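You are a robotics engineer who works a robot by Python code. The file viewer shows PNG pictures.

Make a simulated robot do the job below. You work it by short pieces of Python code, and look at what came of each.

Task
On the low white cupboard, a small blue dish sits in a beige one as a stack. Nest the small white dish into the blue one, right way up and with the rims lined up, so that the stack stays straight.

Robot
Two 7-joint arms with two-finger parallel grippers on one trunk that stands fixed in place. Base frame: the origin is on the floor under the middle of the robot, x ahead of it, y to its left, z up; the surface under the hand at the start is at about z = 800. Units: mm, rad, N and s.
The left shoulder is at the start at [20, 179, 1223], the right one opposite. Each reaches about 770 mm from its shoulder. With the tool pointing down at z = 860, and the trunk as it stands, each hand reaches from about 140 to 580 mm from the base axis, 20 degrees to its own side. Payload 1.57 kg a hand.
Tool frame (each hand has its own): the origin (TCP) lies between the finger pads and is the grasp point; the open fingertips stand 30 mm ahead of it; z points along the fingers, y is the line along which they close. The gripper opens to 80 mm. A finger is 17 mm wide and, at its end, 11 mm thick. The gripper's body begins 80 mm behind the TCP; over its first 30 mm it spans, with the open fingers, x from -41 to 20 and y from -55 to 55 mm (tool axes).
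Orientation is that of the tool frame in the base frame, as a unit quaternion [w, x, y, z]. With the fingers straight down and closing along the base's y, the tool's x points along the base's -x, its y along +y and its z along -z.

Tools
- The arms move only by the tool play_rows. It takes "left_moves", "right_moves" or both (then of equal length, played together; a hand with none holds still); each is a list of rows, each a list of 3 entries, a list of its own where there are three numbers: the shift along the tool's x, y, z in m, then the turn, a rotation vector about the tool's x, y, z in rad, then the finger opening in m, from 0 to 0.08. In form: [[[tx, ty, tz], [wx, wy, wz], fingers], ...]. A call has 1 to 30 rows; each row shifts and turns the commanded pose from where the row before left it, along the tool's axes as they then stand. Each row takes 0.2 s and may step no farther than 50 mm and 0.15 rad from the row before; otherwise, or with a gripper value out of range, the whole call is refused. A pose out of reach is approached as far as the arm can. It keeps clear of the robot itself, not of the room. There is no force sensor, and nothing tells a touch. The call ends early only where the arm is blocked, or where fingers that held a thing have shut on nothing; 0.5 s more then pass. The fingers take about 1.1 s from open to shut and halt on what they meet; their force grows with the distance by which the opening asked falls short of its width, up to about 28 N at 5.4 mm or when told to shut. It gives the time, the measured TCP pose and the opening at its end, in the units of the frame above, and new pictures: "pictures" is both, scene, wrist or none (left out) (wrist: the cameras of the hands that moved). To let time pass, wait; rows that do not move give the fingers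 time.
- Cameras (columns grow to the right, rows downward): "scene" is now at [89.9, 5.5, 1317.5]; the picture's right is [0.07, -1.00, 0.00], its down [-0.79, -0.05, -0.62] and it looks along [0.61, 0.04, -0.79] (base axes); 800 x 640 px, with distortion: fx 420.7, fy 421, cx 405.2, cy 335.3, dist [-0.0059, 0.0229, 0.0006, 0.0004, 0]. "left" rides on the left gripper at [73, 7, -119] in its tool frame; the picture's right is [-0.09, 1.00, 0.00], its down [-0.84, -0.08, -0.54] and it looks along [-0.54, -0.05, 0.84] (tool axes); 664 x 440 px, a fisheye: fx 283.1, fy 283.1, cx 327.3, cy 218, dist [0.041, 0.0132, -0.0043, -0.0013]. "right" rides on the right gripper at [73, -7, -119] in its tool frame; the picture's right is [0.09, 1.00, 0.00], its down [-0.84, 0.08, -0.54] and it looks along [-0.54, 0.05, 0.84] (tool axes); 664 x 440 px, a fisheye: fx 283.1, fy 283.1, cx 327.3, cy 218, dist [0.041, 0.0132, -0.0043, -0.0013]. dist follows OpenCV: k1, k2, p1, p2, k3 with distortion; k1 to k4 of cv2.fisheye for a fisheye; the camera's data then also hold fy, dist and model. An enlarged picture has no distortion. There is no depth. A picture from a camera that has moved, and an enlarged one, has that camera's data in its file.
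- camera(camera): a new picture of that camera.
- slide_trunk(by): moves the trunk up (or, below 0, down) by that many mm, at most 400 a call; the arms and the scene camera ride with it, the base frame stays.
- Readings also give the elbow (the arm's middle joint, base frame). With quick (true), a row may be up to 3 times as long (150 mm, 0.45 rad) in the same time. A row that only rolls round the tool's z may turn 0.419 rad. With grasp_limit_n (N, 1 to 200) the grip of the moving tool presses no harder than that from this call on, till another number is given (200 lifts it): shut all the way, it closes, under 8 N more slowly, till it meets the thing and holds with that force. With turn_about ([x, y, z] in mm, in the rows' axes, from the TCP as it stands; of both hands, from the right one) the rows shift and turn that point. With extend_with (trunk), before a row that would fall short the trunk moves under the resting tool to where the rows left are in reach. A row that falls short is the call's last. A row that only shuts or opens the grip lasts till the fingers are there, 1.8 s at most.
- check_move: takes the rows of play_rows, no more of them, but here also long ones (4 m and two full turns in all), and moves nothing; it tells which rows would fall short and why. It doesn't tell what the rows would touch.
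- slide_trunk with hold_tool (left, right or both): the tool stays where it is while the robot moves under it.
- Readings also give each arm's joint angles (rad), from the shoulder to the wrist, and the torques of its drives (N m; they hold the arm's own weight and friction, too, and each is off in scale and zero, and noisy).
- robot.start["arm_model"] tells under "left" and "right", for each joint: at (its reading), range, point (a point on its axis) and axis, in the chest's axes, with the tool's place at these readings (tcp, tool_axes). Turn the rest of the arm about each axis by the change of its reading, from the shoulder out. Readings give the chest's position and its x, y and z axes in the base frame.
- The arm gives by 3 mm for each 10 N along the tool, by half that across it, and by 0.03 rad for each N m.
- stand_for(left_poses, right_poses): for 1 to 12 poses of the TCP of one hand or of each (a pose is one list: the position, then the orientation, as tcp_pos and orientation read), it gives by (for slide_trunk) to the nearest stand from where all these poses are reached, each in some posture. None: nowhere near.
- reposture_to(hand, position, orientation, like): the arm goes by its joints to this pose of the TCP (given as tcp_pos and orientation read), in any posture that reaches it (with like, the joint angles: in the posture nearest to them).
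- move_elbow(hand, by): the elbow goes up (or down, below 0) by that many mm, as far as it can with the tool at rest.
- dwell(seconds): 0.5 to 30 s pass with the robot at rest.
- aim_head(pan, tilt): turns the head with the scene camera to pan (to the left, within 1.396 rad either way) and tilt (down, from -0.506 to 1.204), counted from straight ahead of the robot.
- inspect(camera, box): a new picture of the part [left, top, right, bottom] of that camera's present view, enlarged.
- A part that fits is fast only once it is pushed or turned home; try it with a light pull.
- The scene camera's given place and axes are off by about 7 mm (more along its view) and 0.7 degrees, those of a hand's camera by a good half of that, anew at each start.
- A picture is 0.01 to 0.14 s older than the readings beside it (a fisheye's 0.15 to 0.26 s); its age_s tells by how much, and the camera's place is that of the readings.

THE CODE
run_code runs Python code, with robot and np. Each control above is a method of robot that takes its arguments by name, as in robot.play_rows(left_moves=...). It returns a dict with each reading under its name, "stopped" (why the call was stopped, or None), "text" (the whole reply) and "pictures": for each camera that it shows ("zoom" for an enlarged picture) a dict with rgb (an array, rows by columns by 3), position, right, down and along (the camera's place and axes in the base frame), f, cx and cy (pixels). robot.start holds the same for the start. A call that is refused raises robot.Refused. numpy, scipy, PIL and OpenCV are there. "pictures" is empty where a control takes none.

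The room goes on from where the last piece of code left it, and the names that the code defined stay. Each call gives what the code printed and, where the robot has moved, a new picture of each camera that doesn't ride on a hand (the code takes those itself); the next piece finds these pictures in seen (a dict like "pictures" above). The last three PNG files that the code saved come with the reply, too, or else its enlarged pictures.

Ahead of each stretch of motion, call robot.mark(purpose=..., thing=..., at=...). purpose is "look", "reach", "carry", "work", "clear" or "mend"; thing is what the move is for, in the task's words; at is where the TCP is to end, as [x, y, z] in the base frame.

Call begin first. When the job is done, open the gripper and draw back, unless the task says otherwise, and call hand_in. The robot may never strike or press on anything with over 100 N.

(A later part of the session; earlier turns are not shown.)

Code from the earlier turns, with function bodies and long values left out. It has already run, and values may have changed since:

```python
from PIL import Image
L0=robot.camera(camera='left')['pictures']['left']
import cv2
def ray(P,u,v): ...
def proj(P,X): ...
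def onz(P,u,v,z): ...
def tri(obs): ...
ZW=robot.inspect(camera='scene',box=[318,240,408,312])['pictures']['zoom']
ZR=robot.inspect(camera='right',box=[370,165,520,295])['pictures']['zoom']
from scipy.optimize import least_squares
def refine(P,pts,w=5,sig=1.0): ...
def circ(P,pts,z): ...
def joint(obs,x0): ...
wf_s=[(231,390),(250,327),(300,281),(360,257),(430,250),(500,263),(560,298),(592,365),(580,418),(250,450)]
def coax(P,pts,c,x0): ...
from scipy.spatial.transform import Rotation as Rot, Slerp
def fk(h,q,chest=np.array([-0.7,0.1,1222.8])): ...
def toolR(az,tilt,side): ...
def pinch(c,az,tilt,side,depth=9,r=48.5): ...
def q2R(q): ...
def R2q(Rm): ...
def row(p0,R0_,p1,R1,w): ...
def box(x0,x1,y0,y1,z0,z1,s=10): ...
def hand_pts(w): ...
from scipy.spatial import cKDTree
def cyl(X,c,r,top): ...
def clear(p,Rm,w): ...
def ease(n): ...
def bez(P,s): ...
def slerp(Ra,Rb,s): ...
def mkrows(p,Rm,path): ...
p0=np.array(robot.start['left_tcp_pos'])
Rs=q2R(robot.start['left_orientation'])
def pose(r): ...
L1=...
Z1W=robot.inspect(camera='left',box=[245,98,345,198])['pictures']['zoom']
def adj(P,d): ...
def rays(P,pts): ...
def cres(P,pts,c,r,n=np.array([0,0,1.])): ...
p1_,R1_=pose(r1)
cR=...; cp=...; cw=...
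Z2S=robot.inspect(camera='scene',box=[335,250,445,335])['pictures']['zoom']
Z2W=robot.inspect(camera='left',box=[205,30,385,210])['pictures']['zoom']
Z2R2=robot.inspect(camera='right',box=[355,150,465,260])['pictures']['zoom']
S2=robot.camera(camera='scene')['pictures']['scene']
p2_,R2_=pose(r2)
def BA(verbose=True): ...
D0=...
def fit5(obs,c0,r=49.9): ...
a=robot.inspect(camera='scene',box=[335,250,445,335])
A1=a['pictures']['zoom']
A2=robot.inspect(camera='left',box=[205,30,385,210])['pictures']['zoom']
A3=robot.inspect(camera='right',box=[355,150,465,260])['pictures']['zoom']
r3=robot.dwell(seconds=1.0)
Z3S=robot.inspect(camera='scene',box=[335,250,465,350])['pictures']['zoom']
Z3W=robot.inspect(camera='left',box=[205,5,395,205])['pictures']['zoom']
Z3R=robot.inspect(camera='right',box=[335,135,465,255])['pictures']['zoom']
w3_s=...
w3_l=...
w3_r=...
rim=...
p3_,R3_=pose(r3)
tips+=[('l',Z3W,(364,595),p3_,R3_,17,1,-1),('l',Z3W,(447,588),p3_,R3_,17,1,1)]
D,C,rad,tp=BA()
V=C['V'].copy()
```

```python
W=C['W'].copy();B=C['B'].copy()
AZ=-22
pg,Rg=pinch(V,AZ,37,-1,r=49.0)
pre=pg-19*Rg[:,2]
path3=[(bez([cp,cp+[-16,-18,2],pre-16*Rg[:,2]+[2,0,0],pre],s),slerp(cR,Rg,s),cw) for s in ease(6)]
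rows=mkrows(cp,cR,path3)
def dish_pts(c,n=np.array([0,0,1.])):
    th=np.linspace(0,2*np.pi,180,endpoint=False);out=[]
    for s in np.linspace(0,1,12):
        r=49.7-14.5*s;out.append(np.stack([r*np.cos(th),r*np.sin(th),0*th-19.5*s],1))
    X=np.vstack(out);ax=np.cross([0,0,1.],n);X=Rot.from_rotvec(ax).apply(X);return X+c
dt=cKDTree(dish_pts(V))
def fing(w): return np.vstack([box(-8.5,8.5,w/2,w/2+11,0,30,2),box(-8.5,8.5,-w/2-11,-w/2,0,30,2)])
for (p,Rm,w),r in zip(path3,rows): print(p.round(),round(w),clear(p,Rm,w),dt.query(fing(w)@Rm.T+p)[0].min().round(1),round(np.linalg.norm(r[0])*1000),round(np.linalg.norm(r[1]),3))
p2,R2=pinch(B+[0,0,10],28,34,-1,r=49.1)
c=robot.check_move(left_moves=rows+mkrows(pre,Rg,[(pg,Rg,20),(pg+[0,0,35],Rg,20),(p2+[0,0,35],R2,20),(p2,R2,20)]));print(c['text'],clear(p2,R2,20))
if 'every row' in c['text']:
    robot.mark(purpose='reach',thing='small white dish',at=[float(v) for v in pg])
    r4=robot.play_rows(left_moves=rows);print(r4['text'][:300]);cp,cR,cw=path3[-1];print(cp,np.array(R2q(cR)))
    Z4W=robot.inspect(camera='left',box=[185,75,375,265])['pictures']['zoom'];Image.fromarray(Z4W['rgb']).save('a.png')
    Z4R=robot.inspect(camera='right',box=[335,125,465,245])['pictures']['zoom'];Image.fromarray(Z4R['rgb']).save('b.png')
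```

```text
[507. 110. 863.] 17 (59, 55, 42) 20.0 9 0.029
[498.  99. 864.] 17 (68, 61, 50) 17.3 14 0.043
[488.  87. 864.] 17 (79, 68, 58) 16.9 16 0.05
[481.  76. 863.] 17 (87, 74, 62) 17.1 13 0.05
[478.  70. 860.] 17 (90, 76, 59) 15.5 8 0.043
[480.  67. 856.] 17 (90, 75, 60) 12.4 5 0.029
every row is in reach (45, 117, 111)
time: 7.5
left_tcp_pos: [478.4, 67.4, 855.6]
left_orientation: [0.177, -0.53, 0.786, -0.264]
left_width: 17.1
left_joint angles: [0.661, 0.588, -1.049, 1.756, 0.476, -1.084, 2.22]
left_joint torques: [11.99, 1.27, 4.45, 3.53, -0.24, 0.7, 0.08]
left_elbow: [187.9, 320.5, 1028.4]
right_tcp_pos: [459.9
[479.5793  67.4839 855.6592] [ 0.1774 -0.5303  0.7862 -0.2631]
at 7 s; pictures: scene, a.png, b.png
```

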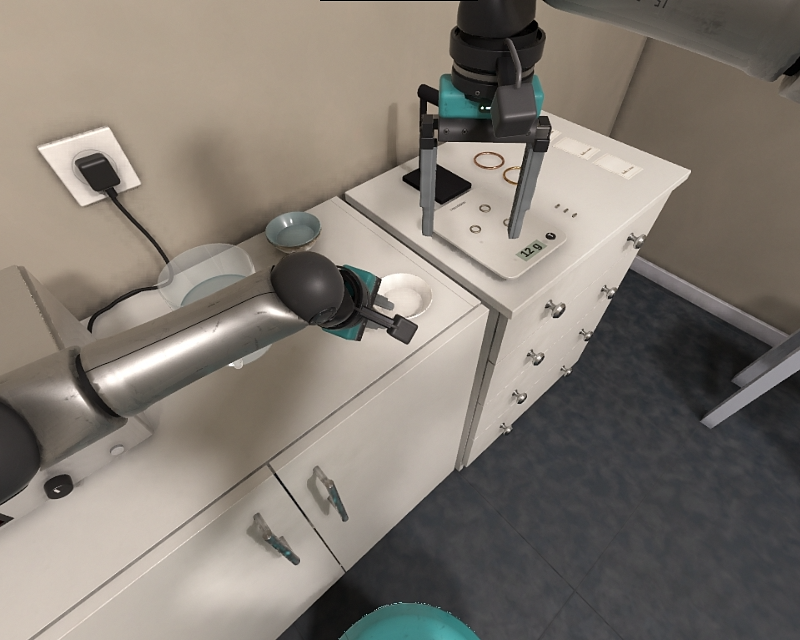

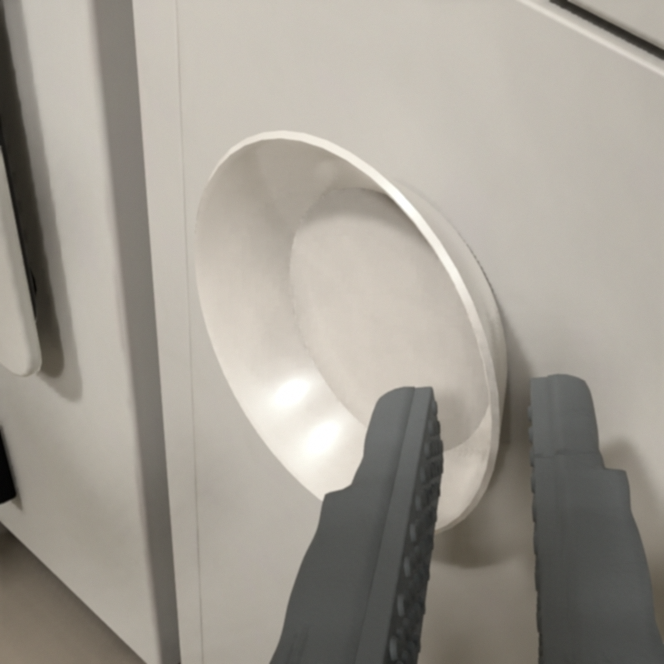

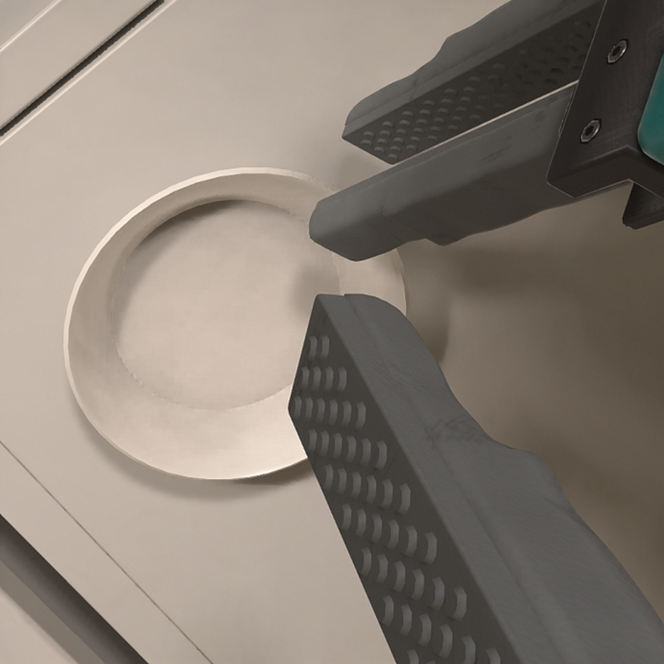

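```python
w4_l=[(194,240),(203,190),(230,149),(275,130),(325,139),(375,170),(420,216),(458,273),(485,335),(499,400),(498,450),(485,492),(460,521),(315,495),(275,456),(240,405),(213,345),(198,285)]
p4_,R4_=pose(r4)
rim+=[('l',Z4W,refine(Z4W,w4_l,2.5),'V')]
tips+=[('l',Z4W,(432,387),p4_,R4_,17,1,-1),('l',Z4W,(530,378),p4_,R4_,17,1,1),('r',Z4R,(342,138),p4_,R4_,17,1,1),('r',Z4R,(393,165),p4_,R4_,17,-1,1)]
print(fit5([(adj(Z4W,D['l']),rim[-1][2])],V,rad))
D,C,rad,tp=BA();print(D,C,rad,tp)
V=C['V'].copy()
c4,n4,_=fit5([(adj(Z4W,D['l']),rim[-1][2])],V,rad);print(c4,n4)
a=np.radians(AZ);u=np.array([np.cos(a),np.sin(a),0])
for cc in (V,c4): print('rim in tool',R4_.T@(cc-49*u-p4_))
Q=adj(Z4W,D['l'])
print('foot',coax(Q,[(440,212),(462,238),(480,266),(495,300),(504,335),(508,370)],V[:2],[804,36]))
print('floor',coax(Q,[(289,268),(295,228),(315,200),(345,188),(295,315),(315,365),(345,408),(465,440),(485,415)],V[:2],[804,36]))
print('inner',coax(Q,[(245,144),(275,138),(325,149),(375,181),(415,225),(450,277),(475,335),(489,400)],V[:2],[824,48]))
im=cv2.resize(Z4W['rgb'],None,fx=2,fy=2,interpolation=cv2.INTER_CUBIC)
th=np.linspace(0,2*np.pi,120)
def ring(c,r): return c+np.stack([r*np.cos(th),r*np.sin(th),0*th],1)
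for X,col in((ring(V,rad),(255,0,0)),(ring(V-[0,0,17.4],34.4),(0,160,0)),(ring(V-[0,0,20],35.5),(0,0,255))):
    for x,y in proj(Q,X): cv2.circle(im,(int(2*x+1),int(2*y+1)),1,col,-1)
x,y=proj(Q,V-49*u)[0];cv2.circle(im,(int(2*x),int(2*y)),5,(255,0,255),1)
Image.fromarray(im[200:1120,340:1300]).save('a.png')
```

```text
(array([546.5831,  38.9567, 824.1577]), array([-0.0104, -0.0003,  0.9999]), np.float64(0.21714618224458343))
s W -0.02 0.38
l W 0.62 0.97
r W -0.09 0.53
l W -0.23 0.27
s B 0.03 0.51
l B -0.16 0.68
r B 0.08 0.46
l B -0.14 0.53
s V -0.08 0.21
l V -0.04 0.57
r V -0.26 0.49
l V 0.5 0.45
tip l [0.44 0.44]
tip l [-0.42  0.75]
tip l [0.45 0.4 ]
tip l [-0.47 -0.31]
tip l [-1.07  0.11]
tip l [-1.04  0.15]
tip l [-1.21 -0.37]
tip s [ 0.96 -0.07]
tip r [-0.37  0.2 ]
tip r [-0.18  0.28]
tip l [-0.08 -0.67]
tip l [-0.31 -0.49]
tip r [-0.59  1.06]
tip r [-0.02  0.63]
tip l [-0.14 -0.74]
tip l [-0.17 -0.67]
tip l [2.13 0.52]
tip l [2.05 0.72]
tip r [ 0.7  -1.02]
tip r [ 0.07 -1.03]
pt [839.3 193.5 802.1] [0.41 0.19 0.31]
sd [0.69 0.48 0.86 0.77 0.57 0.91 0.15 0.2  0.23 0.58 0.75 0.45]
{'s': array([ 4.5169,  2.5459,  4.3132, -0.0046, -0.002 ,  0.0109]), 'l': array([ 3.9914, -1.1855, -4.5668, -0.0014, -0.0053, -0.0044]), 'r': array([-1.6834,  5.4507,  0.9691,  0.0013, -0.0029,  0.0011])} {'W': array([589.9677, 105.3132, 824.1691]), 'B': array([694.3571, 244.5022, 830.7152]), 'V': array([546.2686,  39.4296, 824.1691])} 49.83648044207476 [ 7.9673  0.9524 29.6901]
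[546.2007  38.8767 824.1184] [-0.0115 -0.0005  0.9999]
rim in tool [ 0.4395 -0.5257 39.7904]
rim in tool [ 0.9773 -0.61   39.9187]
foot (array([804.0166,  37.306 ]), np.float64(0.23343269736851152))
floor (array([806.4864,  34.6716]), np.float64(0.5428272281307767))
inner (array([825.7178,  49.3687]), np.float64(0.1815034488517749))
at 7 s; pictures: a.png
```

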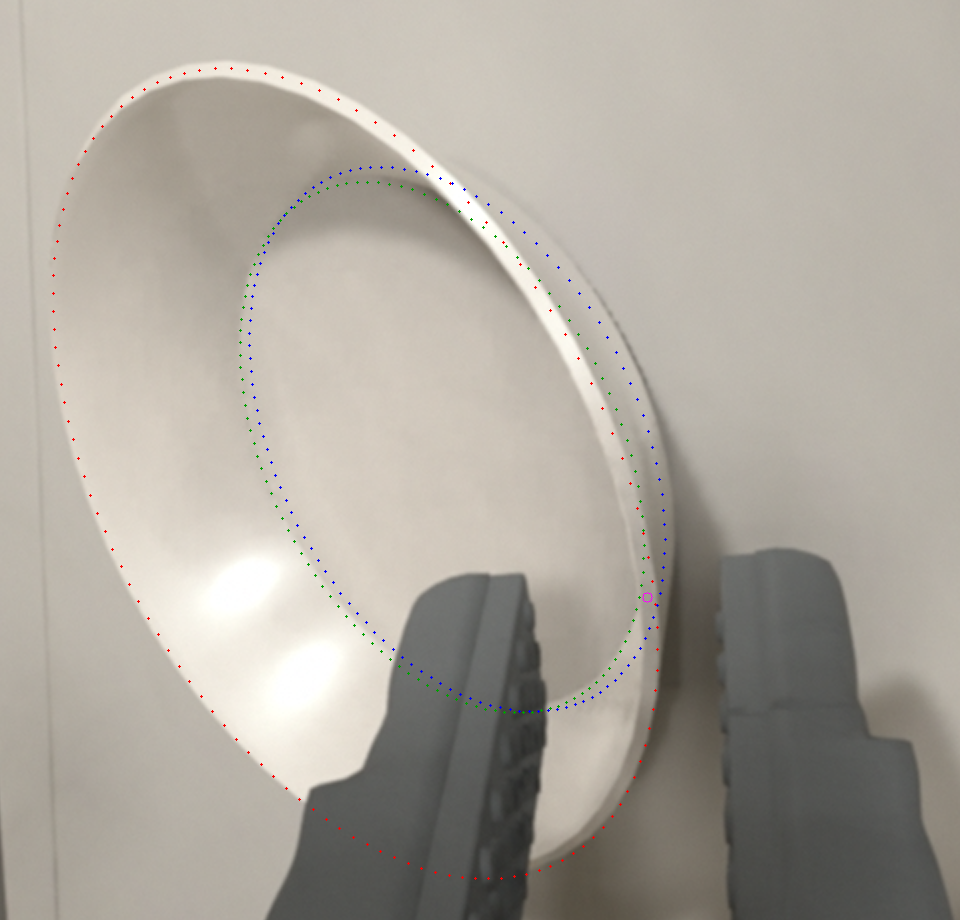

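```python
# fixed camera pose in the tool frame (mean of readings + fitted mount offset, trimmed on the fingertips)
prs=[(L0,p0,Rs),(L1,p1_,R1_),(Z2W,p2_,R2_),(Z3W,p3_,R3_),(Z4W,p4_,R4_)]
TC={k:np.mean([Rm.T@(P[k]-(p if k=='position' else 0)) for P,p,Rm in prs],0) for k in('position','right','down','along')}
def tcam(P,d=None):
    Q=dict(P);Q.update(TC);return adj(Q,DT if d is None else d)
lt=[t for t in tips if t[0]=='l']
def f(x):
    res=[(x[:6]-D['l'])/[1.5,1.5,1.5,.003,.003,.003],(x[6:]-[7.9,.8,30])/[.5,.4,.3]]
    for k,P,uv,p,Rm,w,sx,sy in lt:
        Q=tcam(P,x[:6]);X=np.array([sx*x[6],sy*(w/2+x[7]),x[8]])
        res.append((proj(Q,X)[0]-uv)/P['f']*((X-Q['position'])@Q['along'])/.25)
    return np.concatenate(res)
s=least_squares(f,np.r_[D['l'],7.9,.8,30],x_scale=[1,1,1,.002,.002,.002,1,1,1]);DT=s.x[:6];print(s.x,(s.fun[9:]*.25).std())
def fitT(P,pts,Rm,c0,r=49.8):
    Q=tcam(P);Q2=dict(Q)
    for k in('position','right','down','along'): Q2[k]=Rm@Q[k]
    return fit5([(Q2,pts)],c0,r)
c,n,e=fitT(Z4W,rim[-1][2],cR,V-cp);print(c+cp,n,e)
off=cR.T@(c-49*u);print('rim in tool',off)
pg=cp+cR@np.array([np.clip(off[0],-2,2),np.clip(off[1]+0.2,-2,2),np.clip(off[2]-30+9,17,21)])
path4=[(cp+(pg-cp)*s,cR,w) for s,w in zip(ease(4),(13,13,13,13))]
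print(pg)
r5=robot.play_rows(left_moves=mkrows(cp,cR,path4)+[[[0,0,0],[0,0,0],0.013],[[0,0,0],[0,0,0],0.0]]);print(r5['text'][:300]);cp,cw=pg,0
Z5W=robot.inspect(camera='left',box=[175,85,375,285])['pictures']['zoom'];Image.fromarray(Z5W['rgb']).save('a.png')
Z5R=robot.inspect(camera='right',box=[335,125,465,245])['pictures']['zoom'];Image.fromarray(Z5R['rgb']).save('b.png')
Z5B=robot.inspect(camera='scene',box=[248,197,338,269])['pictures']['zoom'];Image.fromarray(Z5B['rgb']).save('c.png')
```

```text
[ 4.1129 -1.5866 -3.7672 -0.0012 -0.0053 -0.0056  8.1936  0.963  29.9644] 0.13028739087904775
[546.9198  40.3301 822.0503] [-0.0105 -0.0012  0.9999] 0.2175313391912074
rim in tool [-0.0497  1.3713 41.0495]
[489.6218  63.48   838.7013]
time: 9.0
left_tcp_pos: [489.3, 62.9, 837.4]
left_orientation: [0.177, -0.53, 0.786, -0.264]
left_width: 3.6
left_joint angles: [0.658, 0.548, -1.056, 1.663, 0.466, -1.026, 2.194]
left_joint torques: [11.07, 1.66, 4.48, 3.33, -0.3, 0.47, 0.17]
left_elbow: [189.1, 308.4, 1024.3]
right_tcp_pos: [460.0
at 9 s; pictures: scene, a.png, b.png, c.png
```

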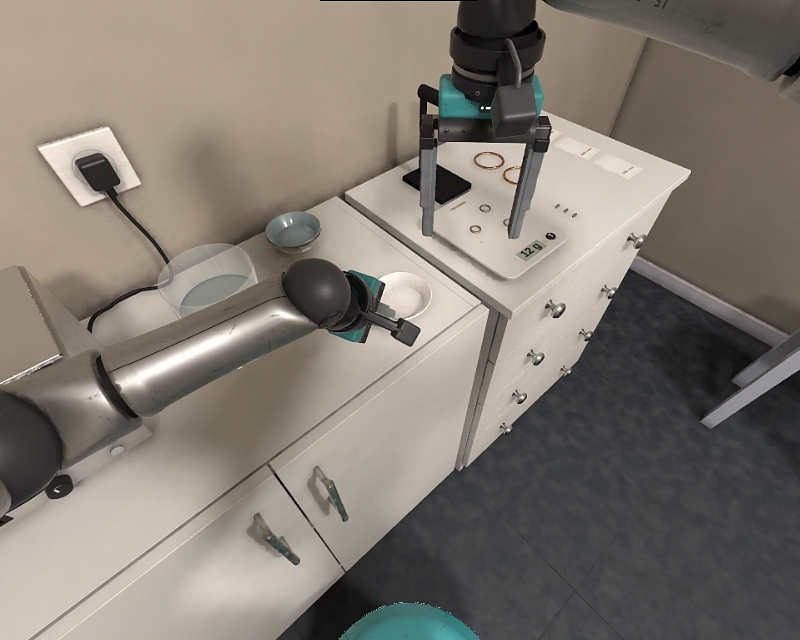

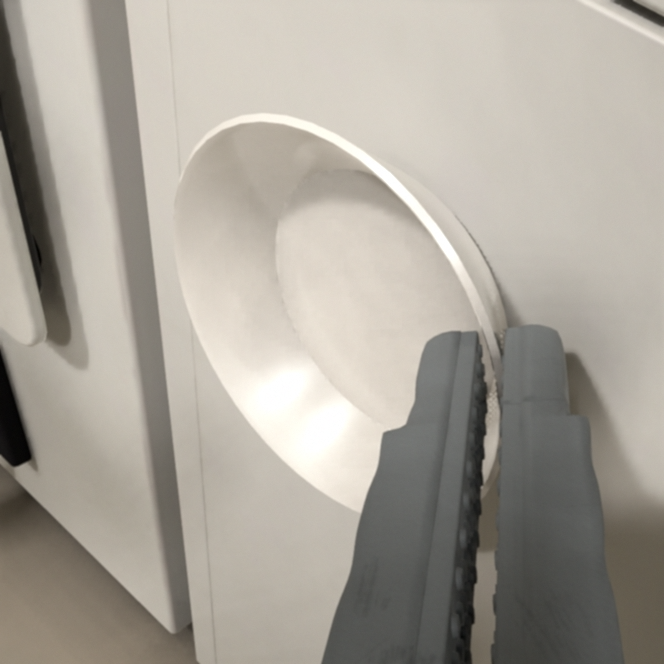

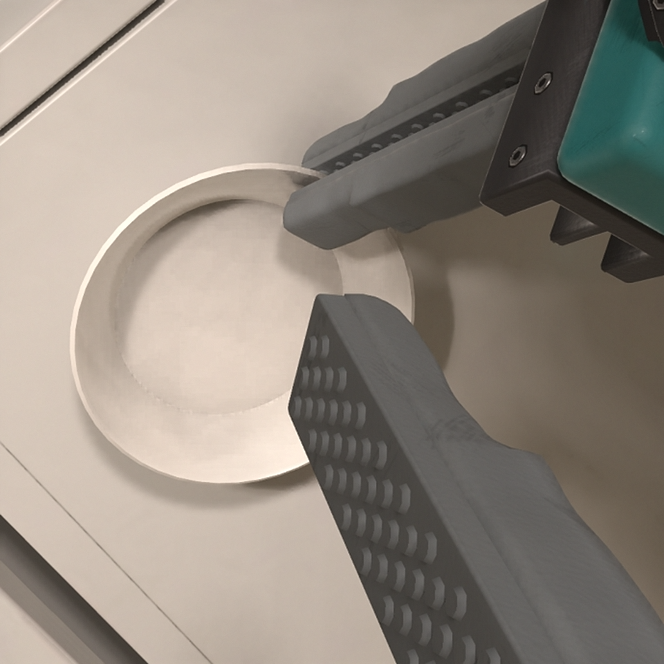

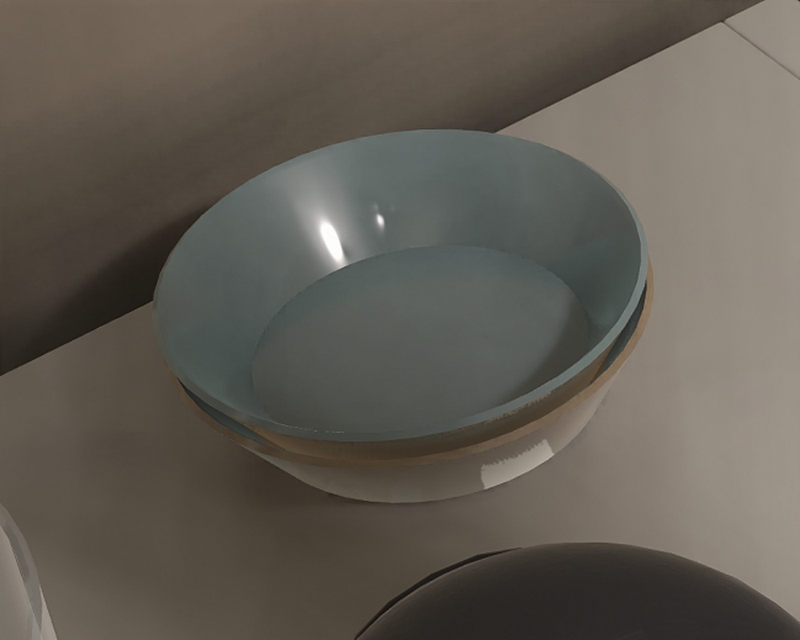

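```python
w5_l=[(173,220),(182,170),(212,130),(260,113),(310,122),(365,152),(415,197),(455,252),(484,310),(345,506),(300,478),(255,432),(218,378),(192,320),(177,265)]
w5=refine(Z5W,w5_l,2.5)
c,n,e=fitT(Z5W,w5,cR,V-cp);print(c+cp,n,e)
cT,nT=cR.T@c,cR.T@n;print('dish in tool',cT,nT)
uT=np.array([0,0,1.])-nT[2]*nT;uT/=np.linalg.norm(uT);print('rim in tool',cT-49*uT)
def place(cd,az,pitch):
    a=np.radians(az);t=np.radians(pitch);uh=np.array([np.cos(a),np.sin(a),0]);ez=np.array([0,0,1.])
    uu=np.cos(t)*uh-np.sin(t)*ez;nn=np.sin(t)*uh+np.cos(t)*ez
    uT=np.array([0,0,1.])-nT[2]*nT;uT/=np.linalg.norm(uT)
    Rm=np.stack([uu,np.cross(nn,uu),nn],1)@np.stack([uT,np.cross(nT,uT),nT],1).T
    return cd-Rm@cT,Rm
B=C['B'].copy()
ph,Rh=place(B+[0,0,36],28,2)
path5=[(bez([cp,cp+[2,4,62],ph+[-45,-60,22],ph],s),slerp(cR,Rh,np.clip((s-.1)/.9,0,1)**1.3),0) for s in ease(18)]
rows=mkrows(cp,cR,path5)
for (p,Rm,w),r in zip(path5,rows): print(p.round(),(p+Rm@cT).round(),(Rm@nT).round(2),clear(p,Rm,4),round(np.linalg.norm(r[0])*1000),round(np.linalg.norm(r[1]),3))
c=robot.check_move(left_moves=rows+mkrows(ph,Rh,[(ph-[0,0,28],Rh,0)]));print(c['text'])
```

```text
[546.5181  40.8704 823.6692] [-0.063   0.0317  0.9975] 0.15731781095578568
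dish in tool [ -0.3505 -39.8484  48.8501] [-0.0057 -0.5442 -0.8389]
rim in tool [ 0.0836  1.2572 22.1828]
[490.  64. 845.] [547.  42. 830.] [-0.06  0.03  1.  ] (89, 79, 64) 6 0.0
[492.  66. 851.] [549.  43. 836.] [-0.06  0.03  1.  ] (88, 78, 61) 7 0.0
[495.  68. 859.] [552.  46. 844.] [-0.06  0.03  1.  ] (86, 76, 59) 8 0.006
[499.  73. 866.] [557.  52. 851.] [-0.06  0.03  1.  ] (84, 74, 50) 10 0.028
[506.  79. 874.] [564.  60. 858.] [-0.06  0.03  1.  ] (80, 73, 39) 12 0.039
[514.  87. 881.] [573.  71. 865.] [-0.05  0.02  1.  ] (75, 71, 26) 13 0.048
[525.  96. 886.] [584.  84. 870.] [-0.05  0.02  1.  ] (69, 71, 12) 15 0.055
[537. 107. 891.] [597.  98. 874.] [-0.04  0.02  1.  ] (62, 71, 11) 17 0.061
[550. 119. 895.] [610. 114. 878.] [-0.03  0.02  1.  ] (55, 73, 18) 18 0.066
[563. 132. 897.] [624. 131. 880.] [-0.02  0.02  1.  ] (49, 77, 26) 19 0.07
[577. 145. 899.] [637. 149. 880.] [-0.02  0.01  1.  ] (44, 81, 31) 19 0.072
[590. 159. 899.] [650. 167. 880.] [-0.01  0.01  1.  ] (40, 87, 38) 19 0.073
[603. 171. 898.] [661. 184. 879.] [-0.    0.01  1.  ] (39, 94, 55) 18 0.071
[614. 183. 897.] [671. 199. 877.] [0.01 0.01 1.  ] (39, 101, 73) 16 0.069
[623. 194. 895.] [680. 214. 874.] [0.01 0.01 1.  ] (40, 108, 92) 14 0.064
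[631. 203. 892.] [686. 226. 872.] [0.02 0.01 1.  ] (42, 114, 104) 12 0.058
[637. 211. 890.] [691. 236. 869.] [0.03 0.02 1.  ] (45, 119, 110) 10 0.05
[642. 217. 888.] [694. 245. 867.] [0.03 0.02 1.  ] (47, 123, 113) 8 0.04
every row is in reach
at 9 s; pictures: scene
```

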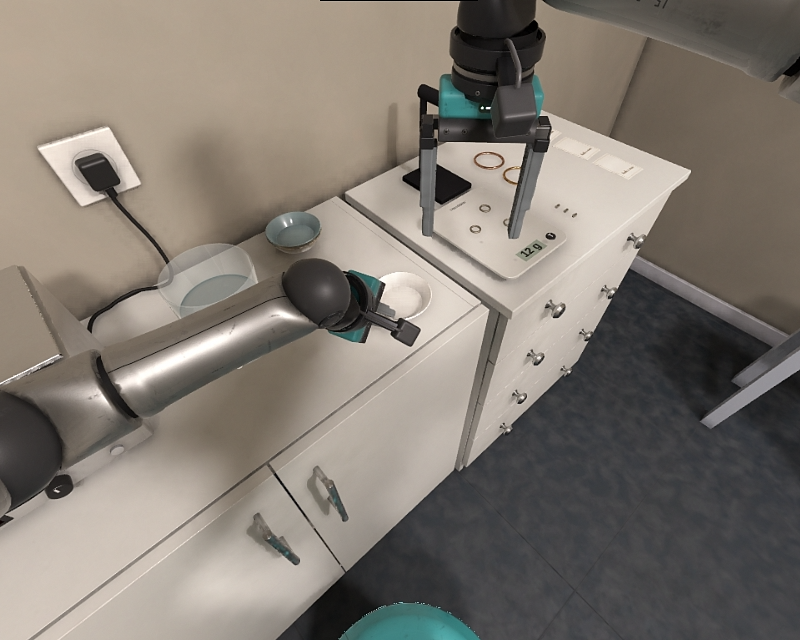

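```python
best=[]
for c1 in ([0,10,40],[0,20,40],[0,30,45],[5,20,32]):
  for c2 in ([-45,-60,20],[-60,-60,20],[-60,-75,15],[-45,-75,15]):
    for ex in (1.1,1.4,1.8):
        pth=[(bez([cp,cp+c1,ph+c2,ph],s),slerp(cR,Rh,np.clip((s-.1)/.9,0,1)**ex),0) for s in ease(18)]
        cl=np.min([clear(p,Rm,4) for p,Rm,w in pth[3:16]],0);best.append((cl.min(),list(cl),c1,c2,ex,pth))
best.sort(key=lambda b:-b[0])
for b in best[:5]: print(b[:5])
path5=best[0][5];rows=mkrows(cp,cR,path5)
for (p,Rm,w),r in zip(path5,rows): print((p+Rm@cT).round(),round(np.linalg.norm((p+Rm@cT-B)[:2])),round(np.linalg.norm(r[0])*1000),round(np.linalg.norm(r[1]),3))
ok=all((p+Rm@cT)[2]-21-B[2]>12 for p,Rm,w in path5 if np.linalg.norm((p+Rm@cT-B)[:2])<105)
c=robot.check_move(left_moves=rows+mkrows(ph,Rh,[(ph-[0,0,28],Rh,0)]));print(c['text'],ok)
if ok and 'every row' in c['text'] and best[0][0]>=25:
    robot.mark(purpose='carry',thing='small white dish',at=[float(v) for v in ph-[0,0,27]])
    r6=robot.play_rows(left_moves=rows);print(r6['text'][:300],r6['stopped']);cp,cR,cw=path5[-1];print(cp,np.array(R2q(cR)))
    Z6W=robot.inspect(camera='left',box=[185,85,405,285])['pictures']['zoom'];Image.fromarray(Z6W['rgb']).save('a.png')
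    Z6R=robot.inspect(camera='right',box=[430,200,540,310])['pictures']['zoom'];Image.fromarray(Z6R['rgb']).save('b.png')
    Z6B=robot.inspect(camera='scene',box=[238,180,348,268])['pictures']['zoom'];Image.fromarray(Z6B['rgb']).save('c.png')
```

```text
(np.int64(26), [np.int64(26), np.int64(54), np.int64(26)], [0, 20, 40], [-60, -60, 20], 1.8)
(np.int64(26), [np.int64(26), np.int64(53), np.int64(29)], [0, 30, 45], [-45, -60, 20], 1.8)
(np.int64(26), [np.int64(31), np.int64(55), np.int64(26)], [0, 30, 45], [-60, -75, 15], 1.8)
(np.int64(26), [np.int64(27), np.int64(57), np.int64(26)], [5, 20, 32], [-45, -60, 20], 1.8)
(np.int64(26), [np.int64(26), np.int64(55), np.int64(27)], [5, 20, 32], [-60, -60, 20], 1.8)
[547.  43. 828.] 250 4 0.0
[548.  46. 832.] 247 6 0.0
[550.  50. 838.] 242 7 0.001
[554.  56. 843.] 234 9 0.009
[561.  64. 849.] 224 11 0.018
[569.  74. 855.] 212 13 0.028
[579.  86. 860.] 196 15 0.039
[590.  99. 865.] 179 16 0.049
[603. 114. 869.] 159 17 0.059
[617. 130. 873.] 138 18 0.067
[630. 147. 875.] 117 18 0.075
[644. 164. 876.] 95 18 0.08
[656. 181. 876.] 74 18 0.083
[667. 197. 875.] 55 16 0.084
[676. 212. 873.] 38 15 0.081
[684. 225. 871.] 22 13 0.076
[690. 236. 869.] 10 11 0.067
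[694. 245. 867.] 0 8 0.055
every row is in reach True
time: 13.0
left_tcp_pos: [642.0, 218.3, 888.4]
left_orientation: [-0.229, 0.824, -0.5, 0.138]
left_width: 3.6
left_joint angles: [1.08, 0.222, -0.862, 0.656, 0.424, -1.133, 2.436]
left_joint torques: [17.01, 0.17, 2.85, 4.05, -0.35, 0.43, 0.12]
left_elbow: [282.0, 220.9, 1104.6]
right_tcp_pos: [460. None
[641.959  216.7212 888.0927] [-0.2296  0.8234 -0.5007  0.1363]
at 13 s; pictures: scene, a.png, b.png, c.png
```

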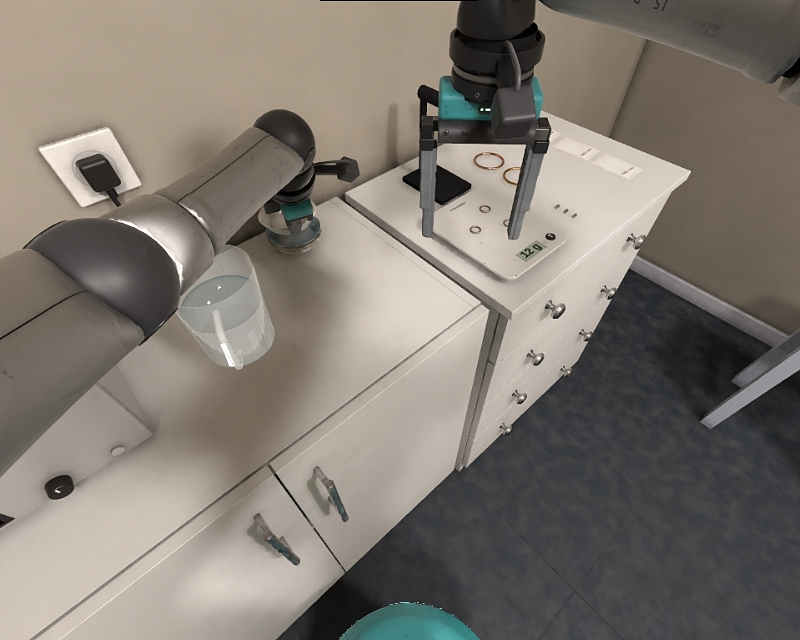

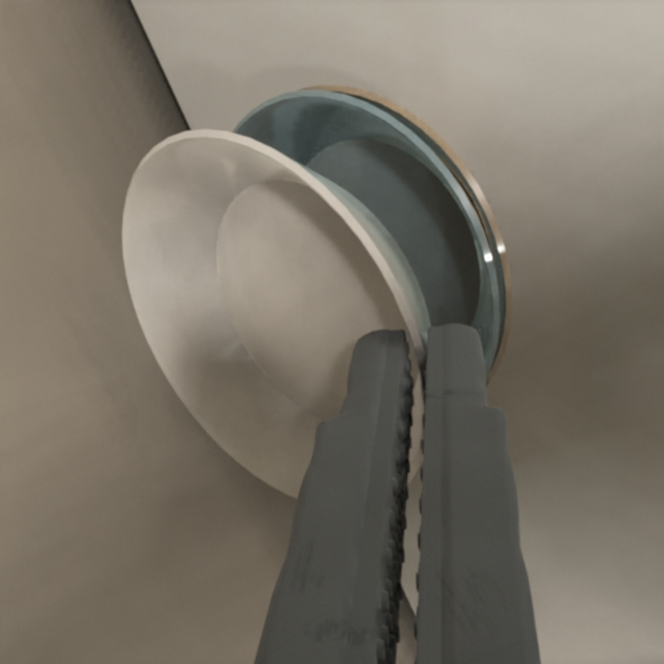

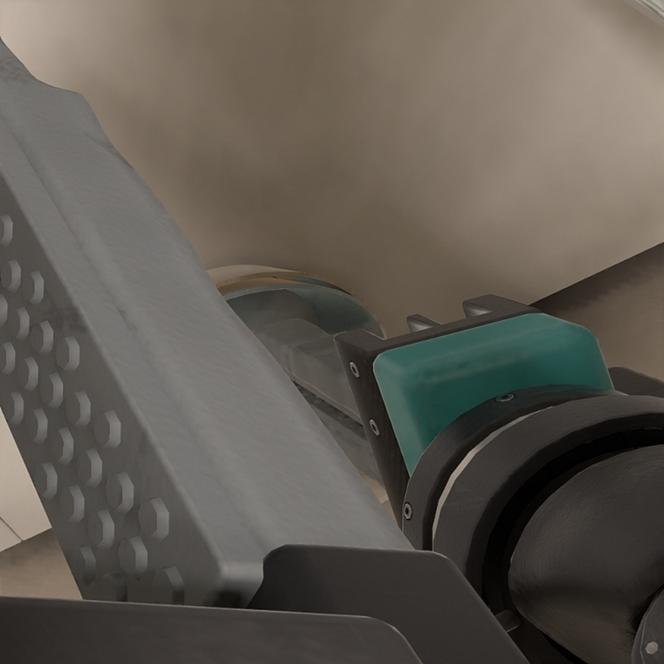

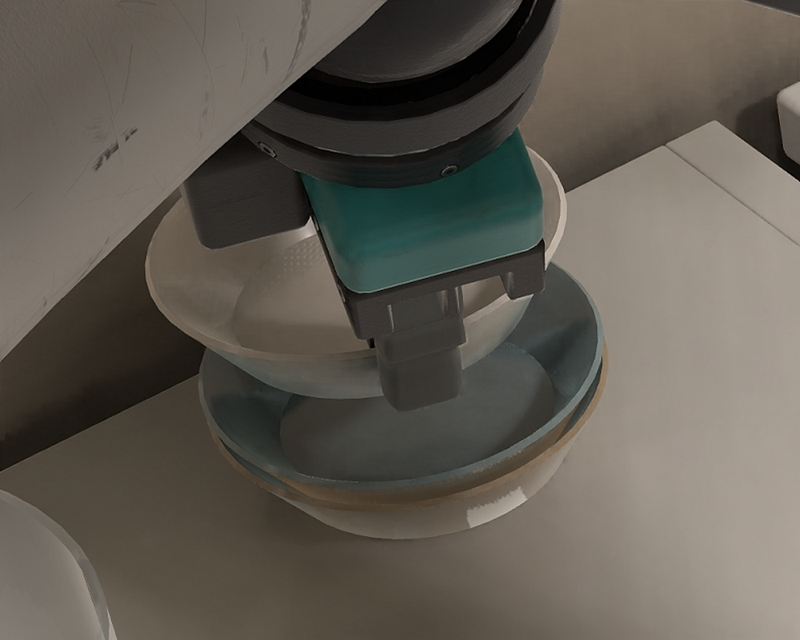

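```python
w6_l=[(121,230),(129,185),(153,147),(200,129),(250,137),(300,164),(348,208),(385,258),(411,310),(285,495),(240,466),(200,425),(165,377),(140,325),(125,272)]
b6_l=[(236,127),(262,103),(305,90),(350,95),(395,117),(437,155),(470,202),(492,255),(500,310),(495,355)]
w6_s=[(176,203),(155,232),(145,268),(155,304),(185,333),(230,353),(290,362),(350,358),(490,310),(555,250),(567,207),(558,176),(538,155)]
b6_s=[(205,352),(198,385),(207,420),(240,455),(290,479),(360,490),(430,486),(500,464),(560,425),(592,382),(604,340),(592,300),(562,270)]
w6l,b6l,w6s,b6s=refine(Z6W,w6_l,2.5),refine(Z6W,b6_l,2),refine(Z6B,w6_s,2),refine(Z6B,b6_s,2)
p6_,R6_=pose(r6)
cw_,nw_,e=fitT(Z6W,w6l,R6_,R6_@cT);print('white',cw_+p6_,nw_,e,R6_.T@cw_,R6_.T@nw_)
cb_,nb_,e=fitT(Z6W,b6l,R6_,B-p6_);print('blue',cb_+p6_,nb_,e)
def wcam(P,p,Rm):
    Q=tcam(P)
    for k in('position','right','down','along'): Q[k]=Rm@Q[k]
    Q['position']=Q['position']+p;return Q
Ql=wcam(Z6W,p6_,R6_);Qs=adj(Z6B,D['s'])
print('scene white',fit5([(Qs,w6s)],cw_+p6_,49.8),'blue',fit5([(Qs,b6s)],B,49.8))
jw=fit5([(Qs,w6s),(Ql,w6l)],cw_+p6_,49.8);jb=fit5([(Qs,b6s),(Ql,b6l)],B,49.8);print('joint',jw,jb)
print('level blue',joint([(Qs,b6s),(Ql,b6l)],[*B,49.8]))
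for z in (829,830,831,832): print(z,circ(Ql,b6l,z),circ(Qs,b6s,z))
print('beige',coax(Ql,[(310,86),(350,87),(395,103),(440,137),(478,185),(503,245),(512,300),(505,348)],jb[0][:2],[824,49.8]))
print(adj(Z6W,D['l'])['position'],Ql['position'])
```

```text
white [694.3381 245.8693 867.4071] [0.0272 0.0197 0.9994] 0.08491556405149987 [ -0.2266 -39.8865  48.4671] [-0.0064 -0.5434 -0.8395]
blue [698.5249 246.8049 828.4719] [-0.0091  0.0031  1.    ] 0.03170720621006752
scene white (array([689.2283, 245.5712, 870.5224]), array([0.0386, 0.0359, 0.9986]), np.float64(0.10332292998836677)) blue (array([693.9475, 244.6152, 831.0654]), array([-0.0045, -0.0068,  1.    ]), np.float64(0.3436374621172849))
joint (array([695.3511, 247.518 , 866.1407]), array([0.0239, 0.0175, 0.9996]), np.float64(0.5333631882580704)) (array([699.3802, 247.1563, 827.1066]), array([-0.0222, -0.0064,  0.9997]), np.float64(0.5172144811133385))
level blue (array([699.3867, 247.2408, 826.513 ,  50.055 ]), np.float64(0.5840662133749374))
829 (array([698.2328, 246.698 ,  49.9228]), np.float64(0.06308817544310288)) (array([696.3068, 245.5432,  50.0715]), np.float64(0.36624456654228615))
830 (array([697.6891, 245.8705,  49.604 ]), np.float64(0.06268524735134362)) (array([695.0562, 245.0383,  49.9681]), np.float64(0.365487916034969))
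831 (array([697.1454, 245.0429,  49.2851]), np.float64(0.062282319259591955)) (array([693.8056, 244.5334,  49.8646]), np.float64(0.36473126552762114))
832 (array([696.6017, 244.2154,  48.9663]), np.float64(0.061879391167846305)) (array([692.5549, 244.0284,  49.7612]), np.float64(0.3639746150202805))
beige (array([820.2883,  49.7794]), np.float64(0.45124046012926916))
[612.6021 117.9998 985.6237] [613.1018 117.1282 985.5743]
at 13 s; pictures: none, as the robot has not moved
```

```python
d=np.array([4.0,0.3,-30.3])
pe=cp+d
path6=[(bez([cp,cp+[3.5,.3,-9],pe+[0,0,11],pe],s),cR,0) for s in (.14,.36,.6,.79,.91,.97,1)]
rows=mkrows(cp,cR,path6)
robot.mark(purpose='carry',thing='small white dish',at=[float(v) for v in pe])
r7=robot.play_rows(left_moves=rows);print(r7['text'][:300],r7['stopped']);cp=pe;print(cp)
Z7W=robot.inspect(camera='left',box=[185,85,405,285])['pictures']['zoom'];Image.fromarray(Z7W['rgb']).save('a.png')
Z7F=robot.inspect(camera='left',box=[270,130,370,230])['pictures']['zoom'];Image.fromarray(Z7F['rgb']).save('b.png')
Z7B=robot.inspect(camera='scene',box=[238,180,348,268])['pictures']['zoom'];Image.fromarray(Z7B['rgb']).save('c.png')
```

```text
time: 14.5
left_tcp_pos: [647.6, 217.1, 860.3]
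left_orientation: [-0.231, 0.823, -0.501, 0.139]
left_width: 3.6
left_joint angles: [1.136, 0.091, -0.853, 0.316, 0.422, -0.93, 2.37]
left_joint torques: [16.19, 0.2, 1.1, 3.78, -0.29, 0.45, 0.12]
left_elbow: [291.6, 186.0, 1119.7]
right_tcp_pos: [459.8 None
[645.959  217.0212 857.7927]
at 15 s; pictures: scene, a.png, b.png, c.png
```

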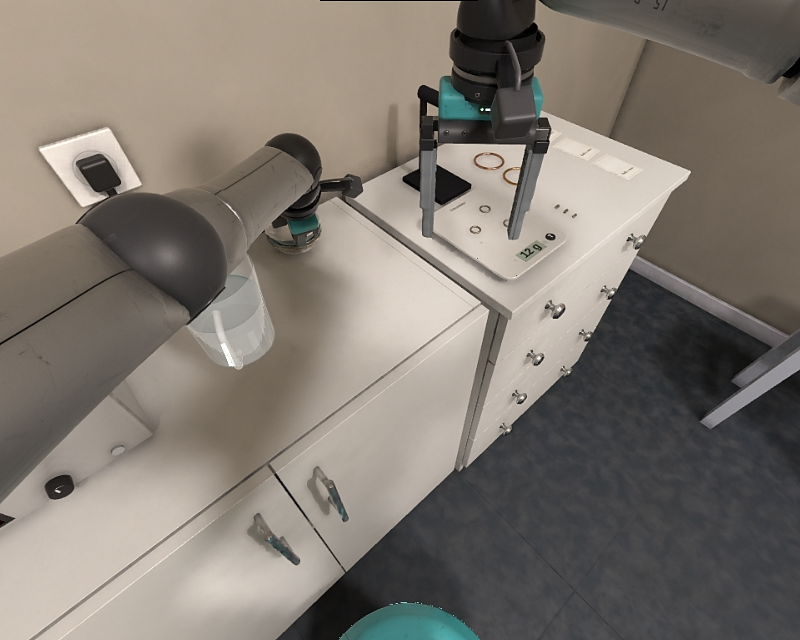

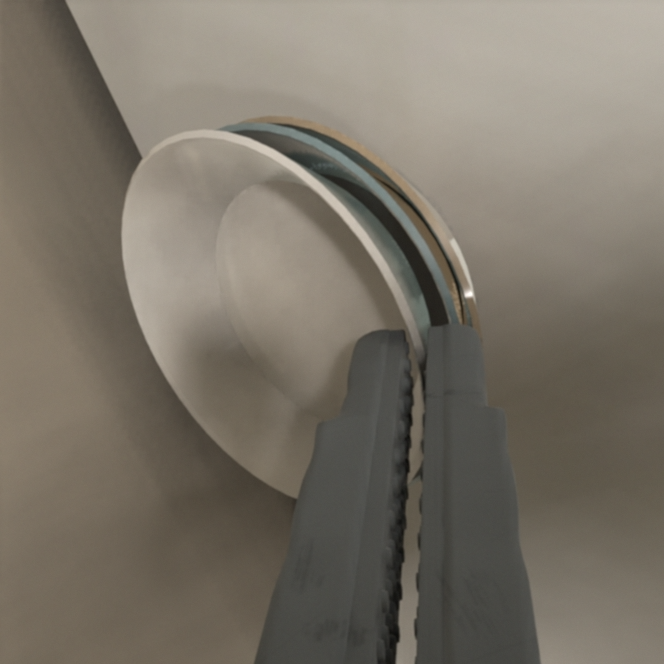

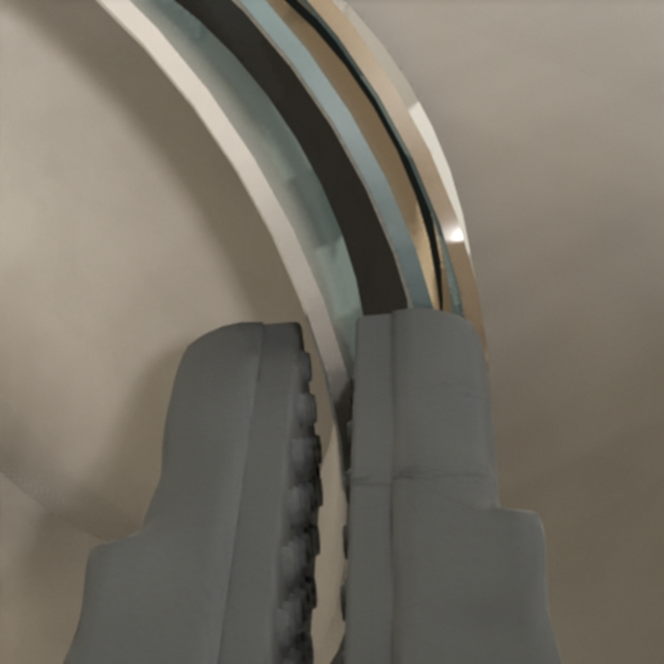

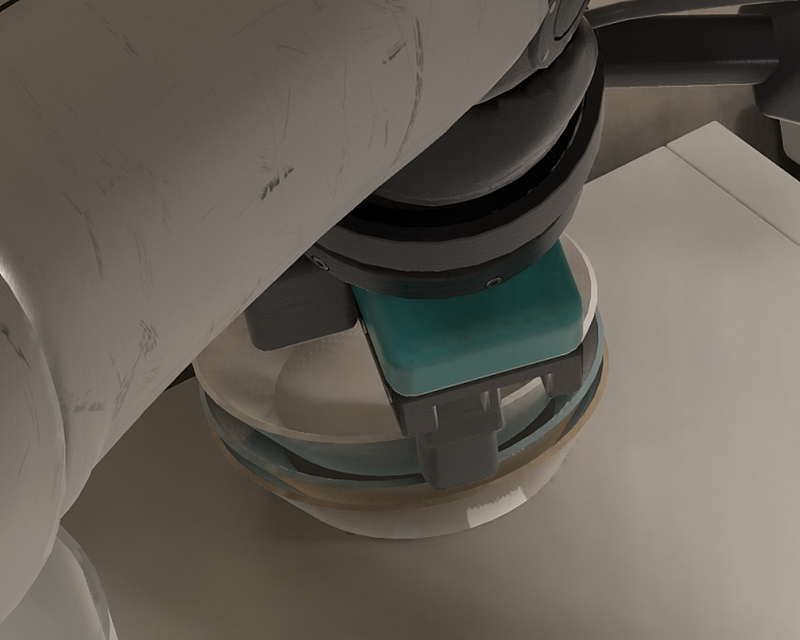

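```python
p7_,R7_=pose(r7)
Ql=wcam(Z7W,p7_,R7_);Qs=adj(Z7B,D['s'])
w7l=refine(Z7W,w6l,2)
b7l=refine(Z7W,[(222,128),(250,123),(290,127),(330,145),(370,175),(405,211),(432,252),(450,295),(457,320)],2)
w7s=refine(Z7B,[(195,366),(205,391),(235,417),(280,435),(340,443),(395,440),(510,398),(588,328),(598,293),(590,262),(570,236)],2)
b7s=refine(Z7B,[(200,395),(207,420),(240,455),(290,479),(360,490),(415,487),(505,462),(560,425),(592,382),(604,340)],2)
jw=fit5([(Qs,w7s),(Ql,w7l)],p7_+R7_@cT,49.8);jb=fit5([(Qs,b7s),(Ql,b7l)],B,49.8);print('joint',jw,jb)
print('level blue',joint([(Qs,b7s),(Ql,b7l)],[*B,49.8]))
print('wrist',fit5([(Ql,w7l)],jw[0],49.8),fit5([(Ql,b7l)],jb[0],49.8))
print('scene',fit5([(Qs,w7s)],jw[0],49.8),fit5([(Qs,b7s)],jb[0],49.8))
sb=least_squares(lambda x:cres(Ql,b7l,x,49.8),jb[0]).x;print('wrist level blue',sb)
uh=np.array([np.cos(np.radians(28)),np.sin(np.radians(28)),0])
for b in (sb,jb[0]): print('blue rim in tool',R7_.T@(b-49.3*uh-p7_))
print(Z7W['position']-Z6W['position'],p7_-p6_,r7['chest position'],r6['chest position'])
print(robot.check_move(left_moves=mkrows(cp,cR,[(cp+[-1,0,-3],cR,0)]))['text'])
```

```text
joint (array([700.5375, 245.9728, 838.8731]), array([0.0166, 0.0195, 0.9997]), np.float64(0.6858961190494809)) (array([698.3691, 246.1113, 826.1918]), array([ 0.0253, -0.003 ,  0.9997]), np.float64(0.38307872861588416))
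level blue (array([698.0943, 245.7185, 828.1478,  50.4522]), np.float64(0.33616850902071516))
wrist (array([699.9574, 244.5761, 839.7858]), array([0.0231, 0.0166, 0.9996]), np.float64(0.044756627871942734)) (array([705.6019, 251.0457, 811.4754]), array([-0.0121,  0.1159,  0.9932]), np.float64(0.08167783029802074))
scene (array([696.804 , 244.7084, 841.104 ]), array([0.0362, 0.0603, 0.9975]), np.float64(0.4123550098614562)) (array([692.392 , 243.7584, 832.9988]), array([-0.0077, -0.006 ,  1.    ]), np.float64(0.22029906134903035))
wrist level blue [699.1251 246.0095 825.9282]
blue rim in tool [-1.3498  9.5051 34.4443]
blue rim in tool [-1.7886  9.9027 33.896 ]
[  4.1  -2.8 -27.8] [  5.6  -1.2 -28.1] [0.1, -0.7, 1223.3] [0.4, -0.7, 1223.3]
every row is in reach
at 15 s; pictures: scene
```

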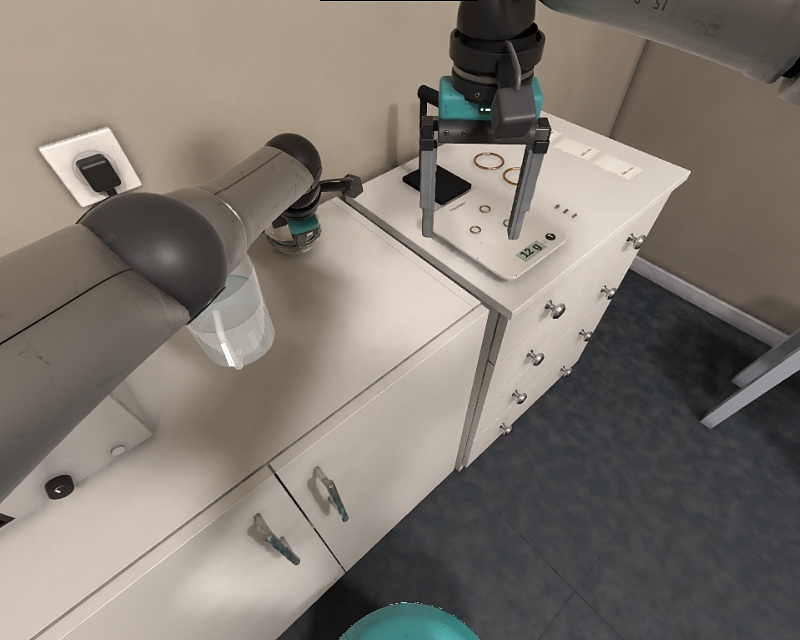

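```python
pe=cp+np.array([-1.3,0.7,-3.0])
robot.mark(purpose='carry',thing='small white dish',at=[float(v) for v in pe])
r8=robot.play_rows(left_moves=mkrows(cp,cR,[(cp+(pe-cp)*.6,cR,0),(pe,cR,0)]));print(r8['text'][:300],r8['stopped']);cp=pe;print(cp)
Z8W=robot.inspect(camera='left',box=[185,85,405,285])['pictures']['zoom'];Image.fromarray(Z8W['rgb']).save('a.png')
Z8B=robot.inspect(camera='scene',box=[238,180,348,268])['pictures']['zoom'];Image.fromarray(Z8B['rgb']).save('c.png')
```

```text
time: 15.1
left_tcp_pos: [647.1, 216.3, 858.0]
left_orientation: [-0.233, 0.822, -0.501, 0.14]
left_width: 3.6
left_joint angles: [1.143, 0.065, -0.796, 0.26, 0.367, -0.899, 2.353]
left_joint torques: [13.69, 0.51, 1.09, 2.48, -0.06, 0.07, 0.1]
left_elbow: [293.4, 178.0, 1122.1]
right_tcp_pos: [460. None
[644.659  217.7212 854.7927]
at 15 s; pictures: scene, a.png, c.png
```

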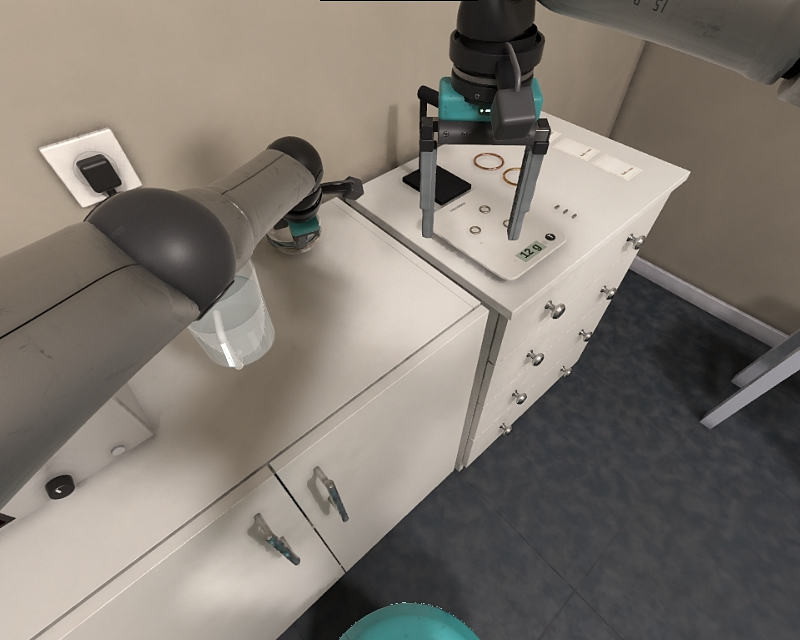

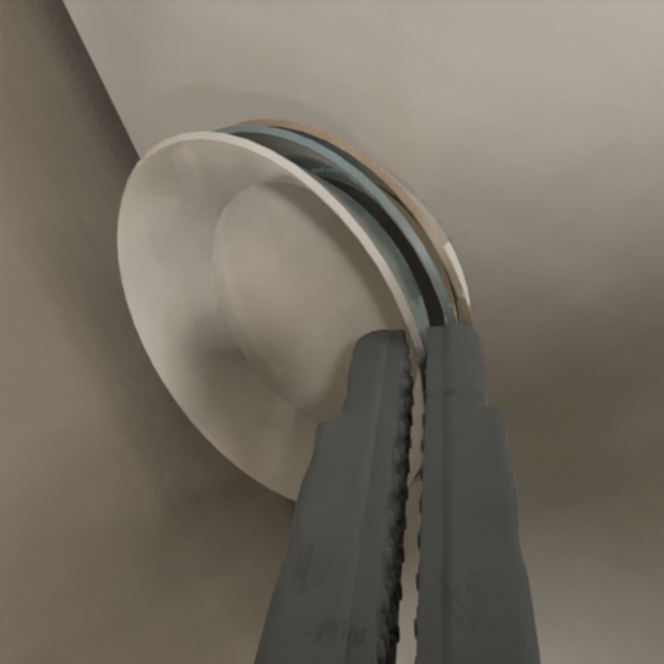

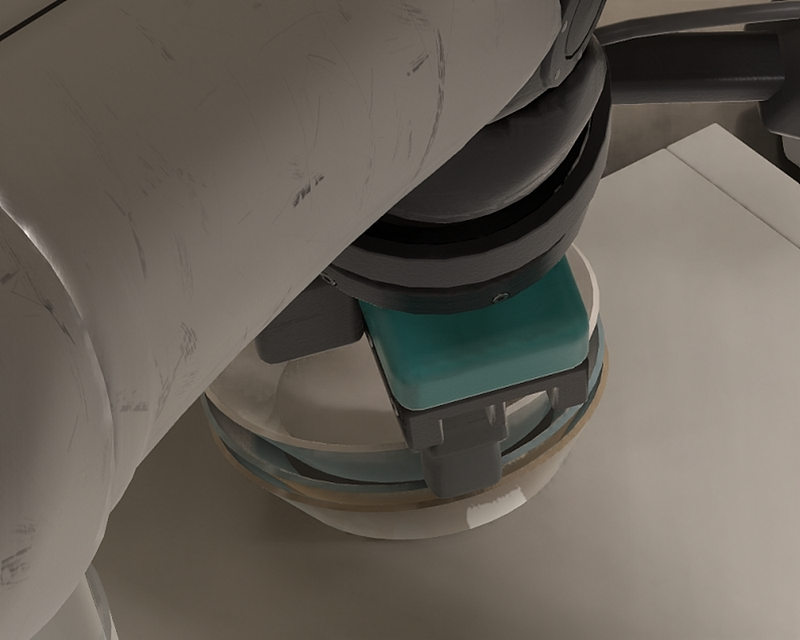

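```python
pa=cp+np.array([0,0,1.3])
pend=pa-70*cR[:,2]+np.array([0,-5,60])
path7=[(pa,cR,8),(pa,cR,13),(pa,cR,13),(pa,cR,13)]+[(bez([pa,pa-55*cR[:,2],pend],s),cR,13 if s<.3 else 13+(s-.3)/.7*37) for s in ease(9)]
rows=mkrows(cp,cR,path7)
cl=[clear(*a) for a in path7];print(cl)
c=robot.check_move(left_moves=rows);print(c['text'])
if 'every row' in c['text'] and np.min(cl)>25:
    robot.mark(purpose='clear',thing='small white dish',at=[float(v) for v in pend])
    r9=robot.play_rows(left_moves=rows);print(r9['text'][:300],r9['stopped']);cp,cR,cw=path7[-1]
    L9=robot.camera(camera='left')['pictures']['left']
    x,y=proj(L9,np.array([698,246,825.]))[0]
    Z9W=robot.inspect(camera='left',box=[int(x-70),int(y-70),int(x+70),int(y+70)])['pictures']['zoom'];Image.fromarray(Z9W['rgb']).save('a.png')
    Z9B=robot.inspect(camera='scene',box=[248,195,338,267])['pictures']['zoom'];Image.fromarray(Z9B['rgb']).save('b.png')
    Z9R=robot.inspect(camera='right',box=[430,210,530,310])['pictures']['zoom'];Image.fromarray(Z9R['rgb']).save('c.png')
```

```text
[(47, 123, 122), (47, 123, 122), (47, 123, 122), (47, 123, 122), (46, 120, 119), (45, 117, 115), (45, 116, 106), (46, 117, 98), (47, 120, 91), (53, 124, 88), (63, 129, 85), (73, 135, 76), (82, 140, 71)]
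every row is in reach
time: 18.3
left_tcp_pos: [614.2, 195.9, 976.7]
left_orientation: [-0.229, 0.823, -0.501, 0.139]
left_width: 49.9
left_joint angles: [1.094, 0.356, -0.86, 1.126, 0.471, -1.499, 2.539]
left_joint torques: [16.0, 0.78, 4.13, 3.32, -0.4, 0.31, 0.13]
left_elbow: [276.2, 260.1, 1111.7]
right_tcp_pos: [459 None
at 18 s; pictures: scene, a.png, b.png, c.png
```

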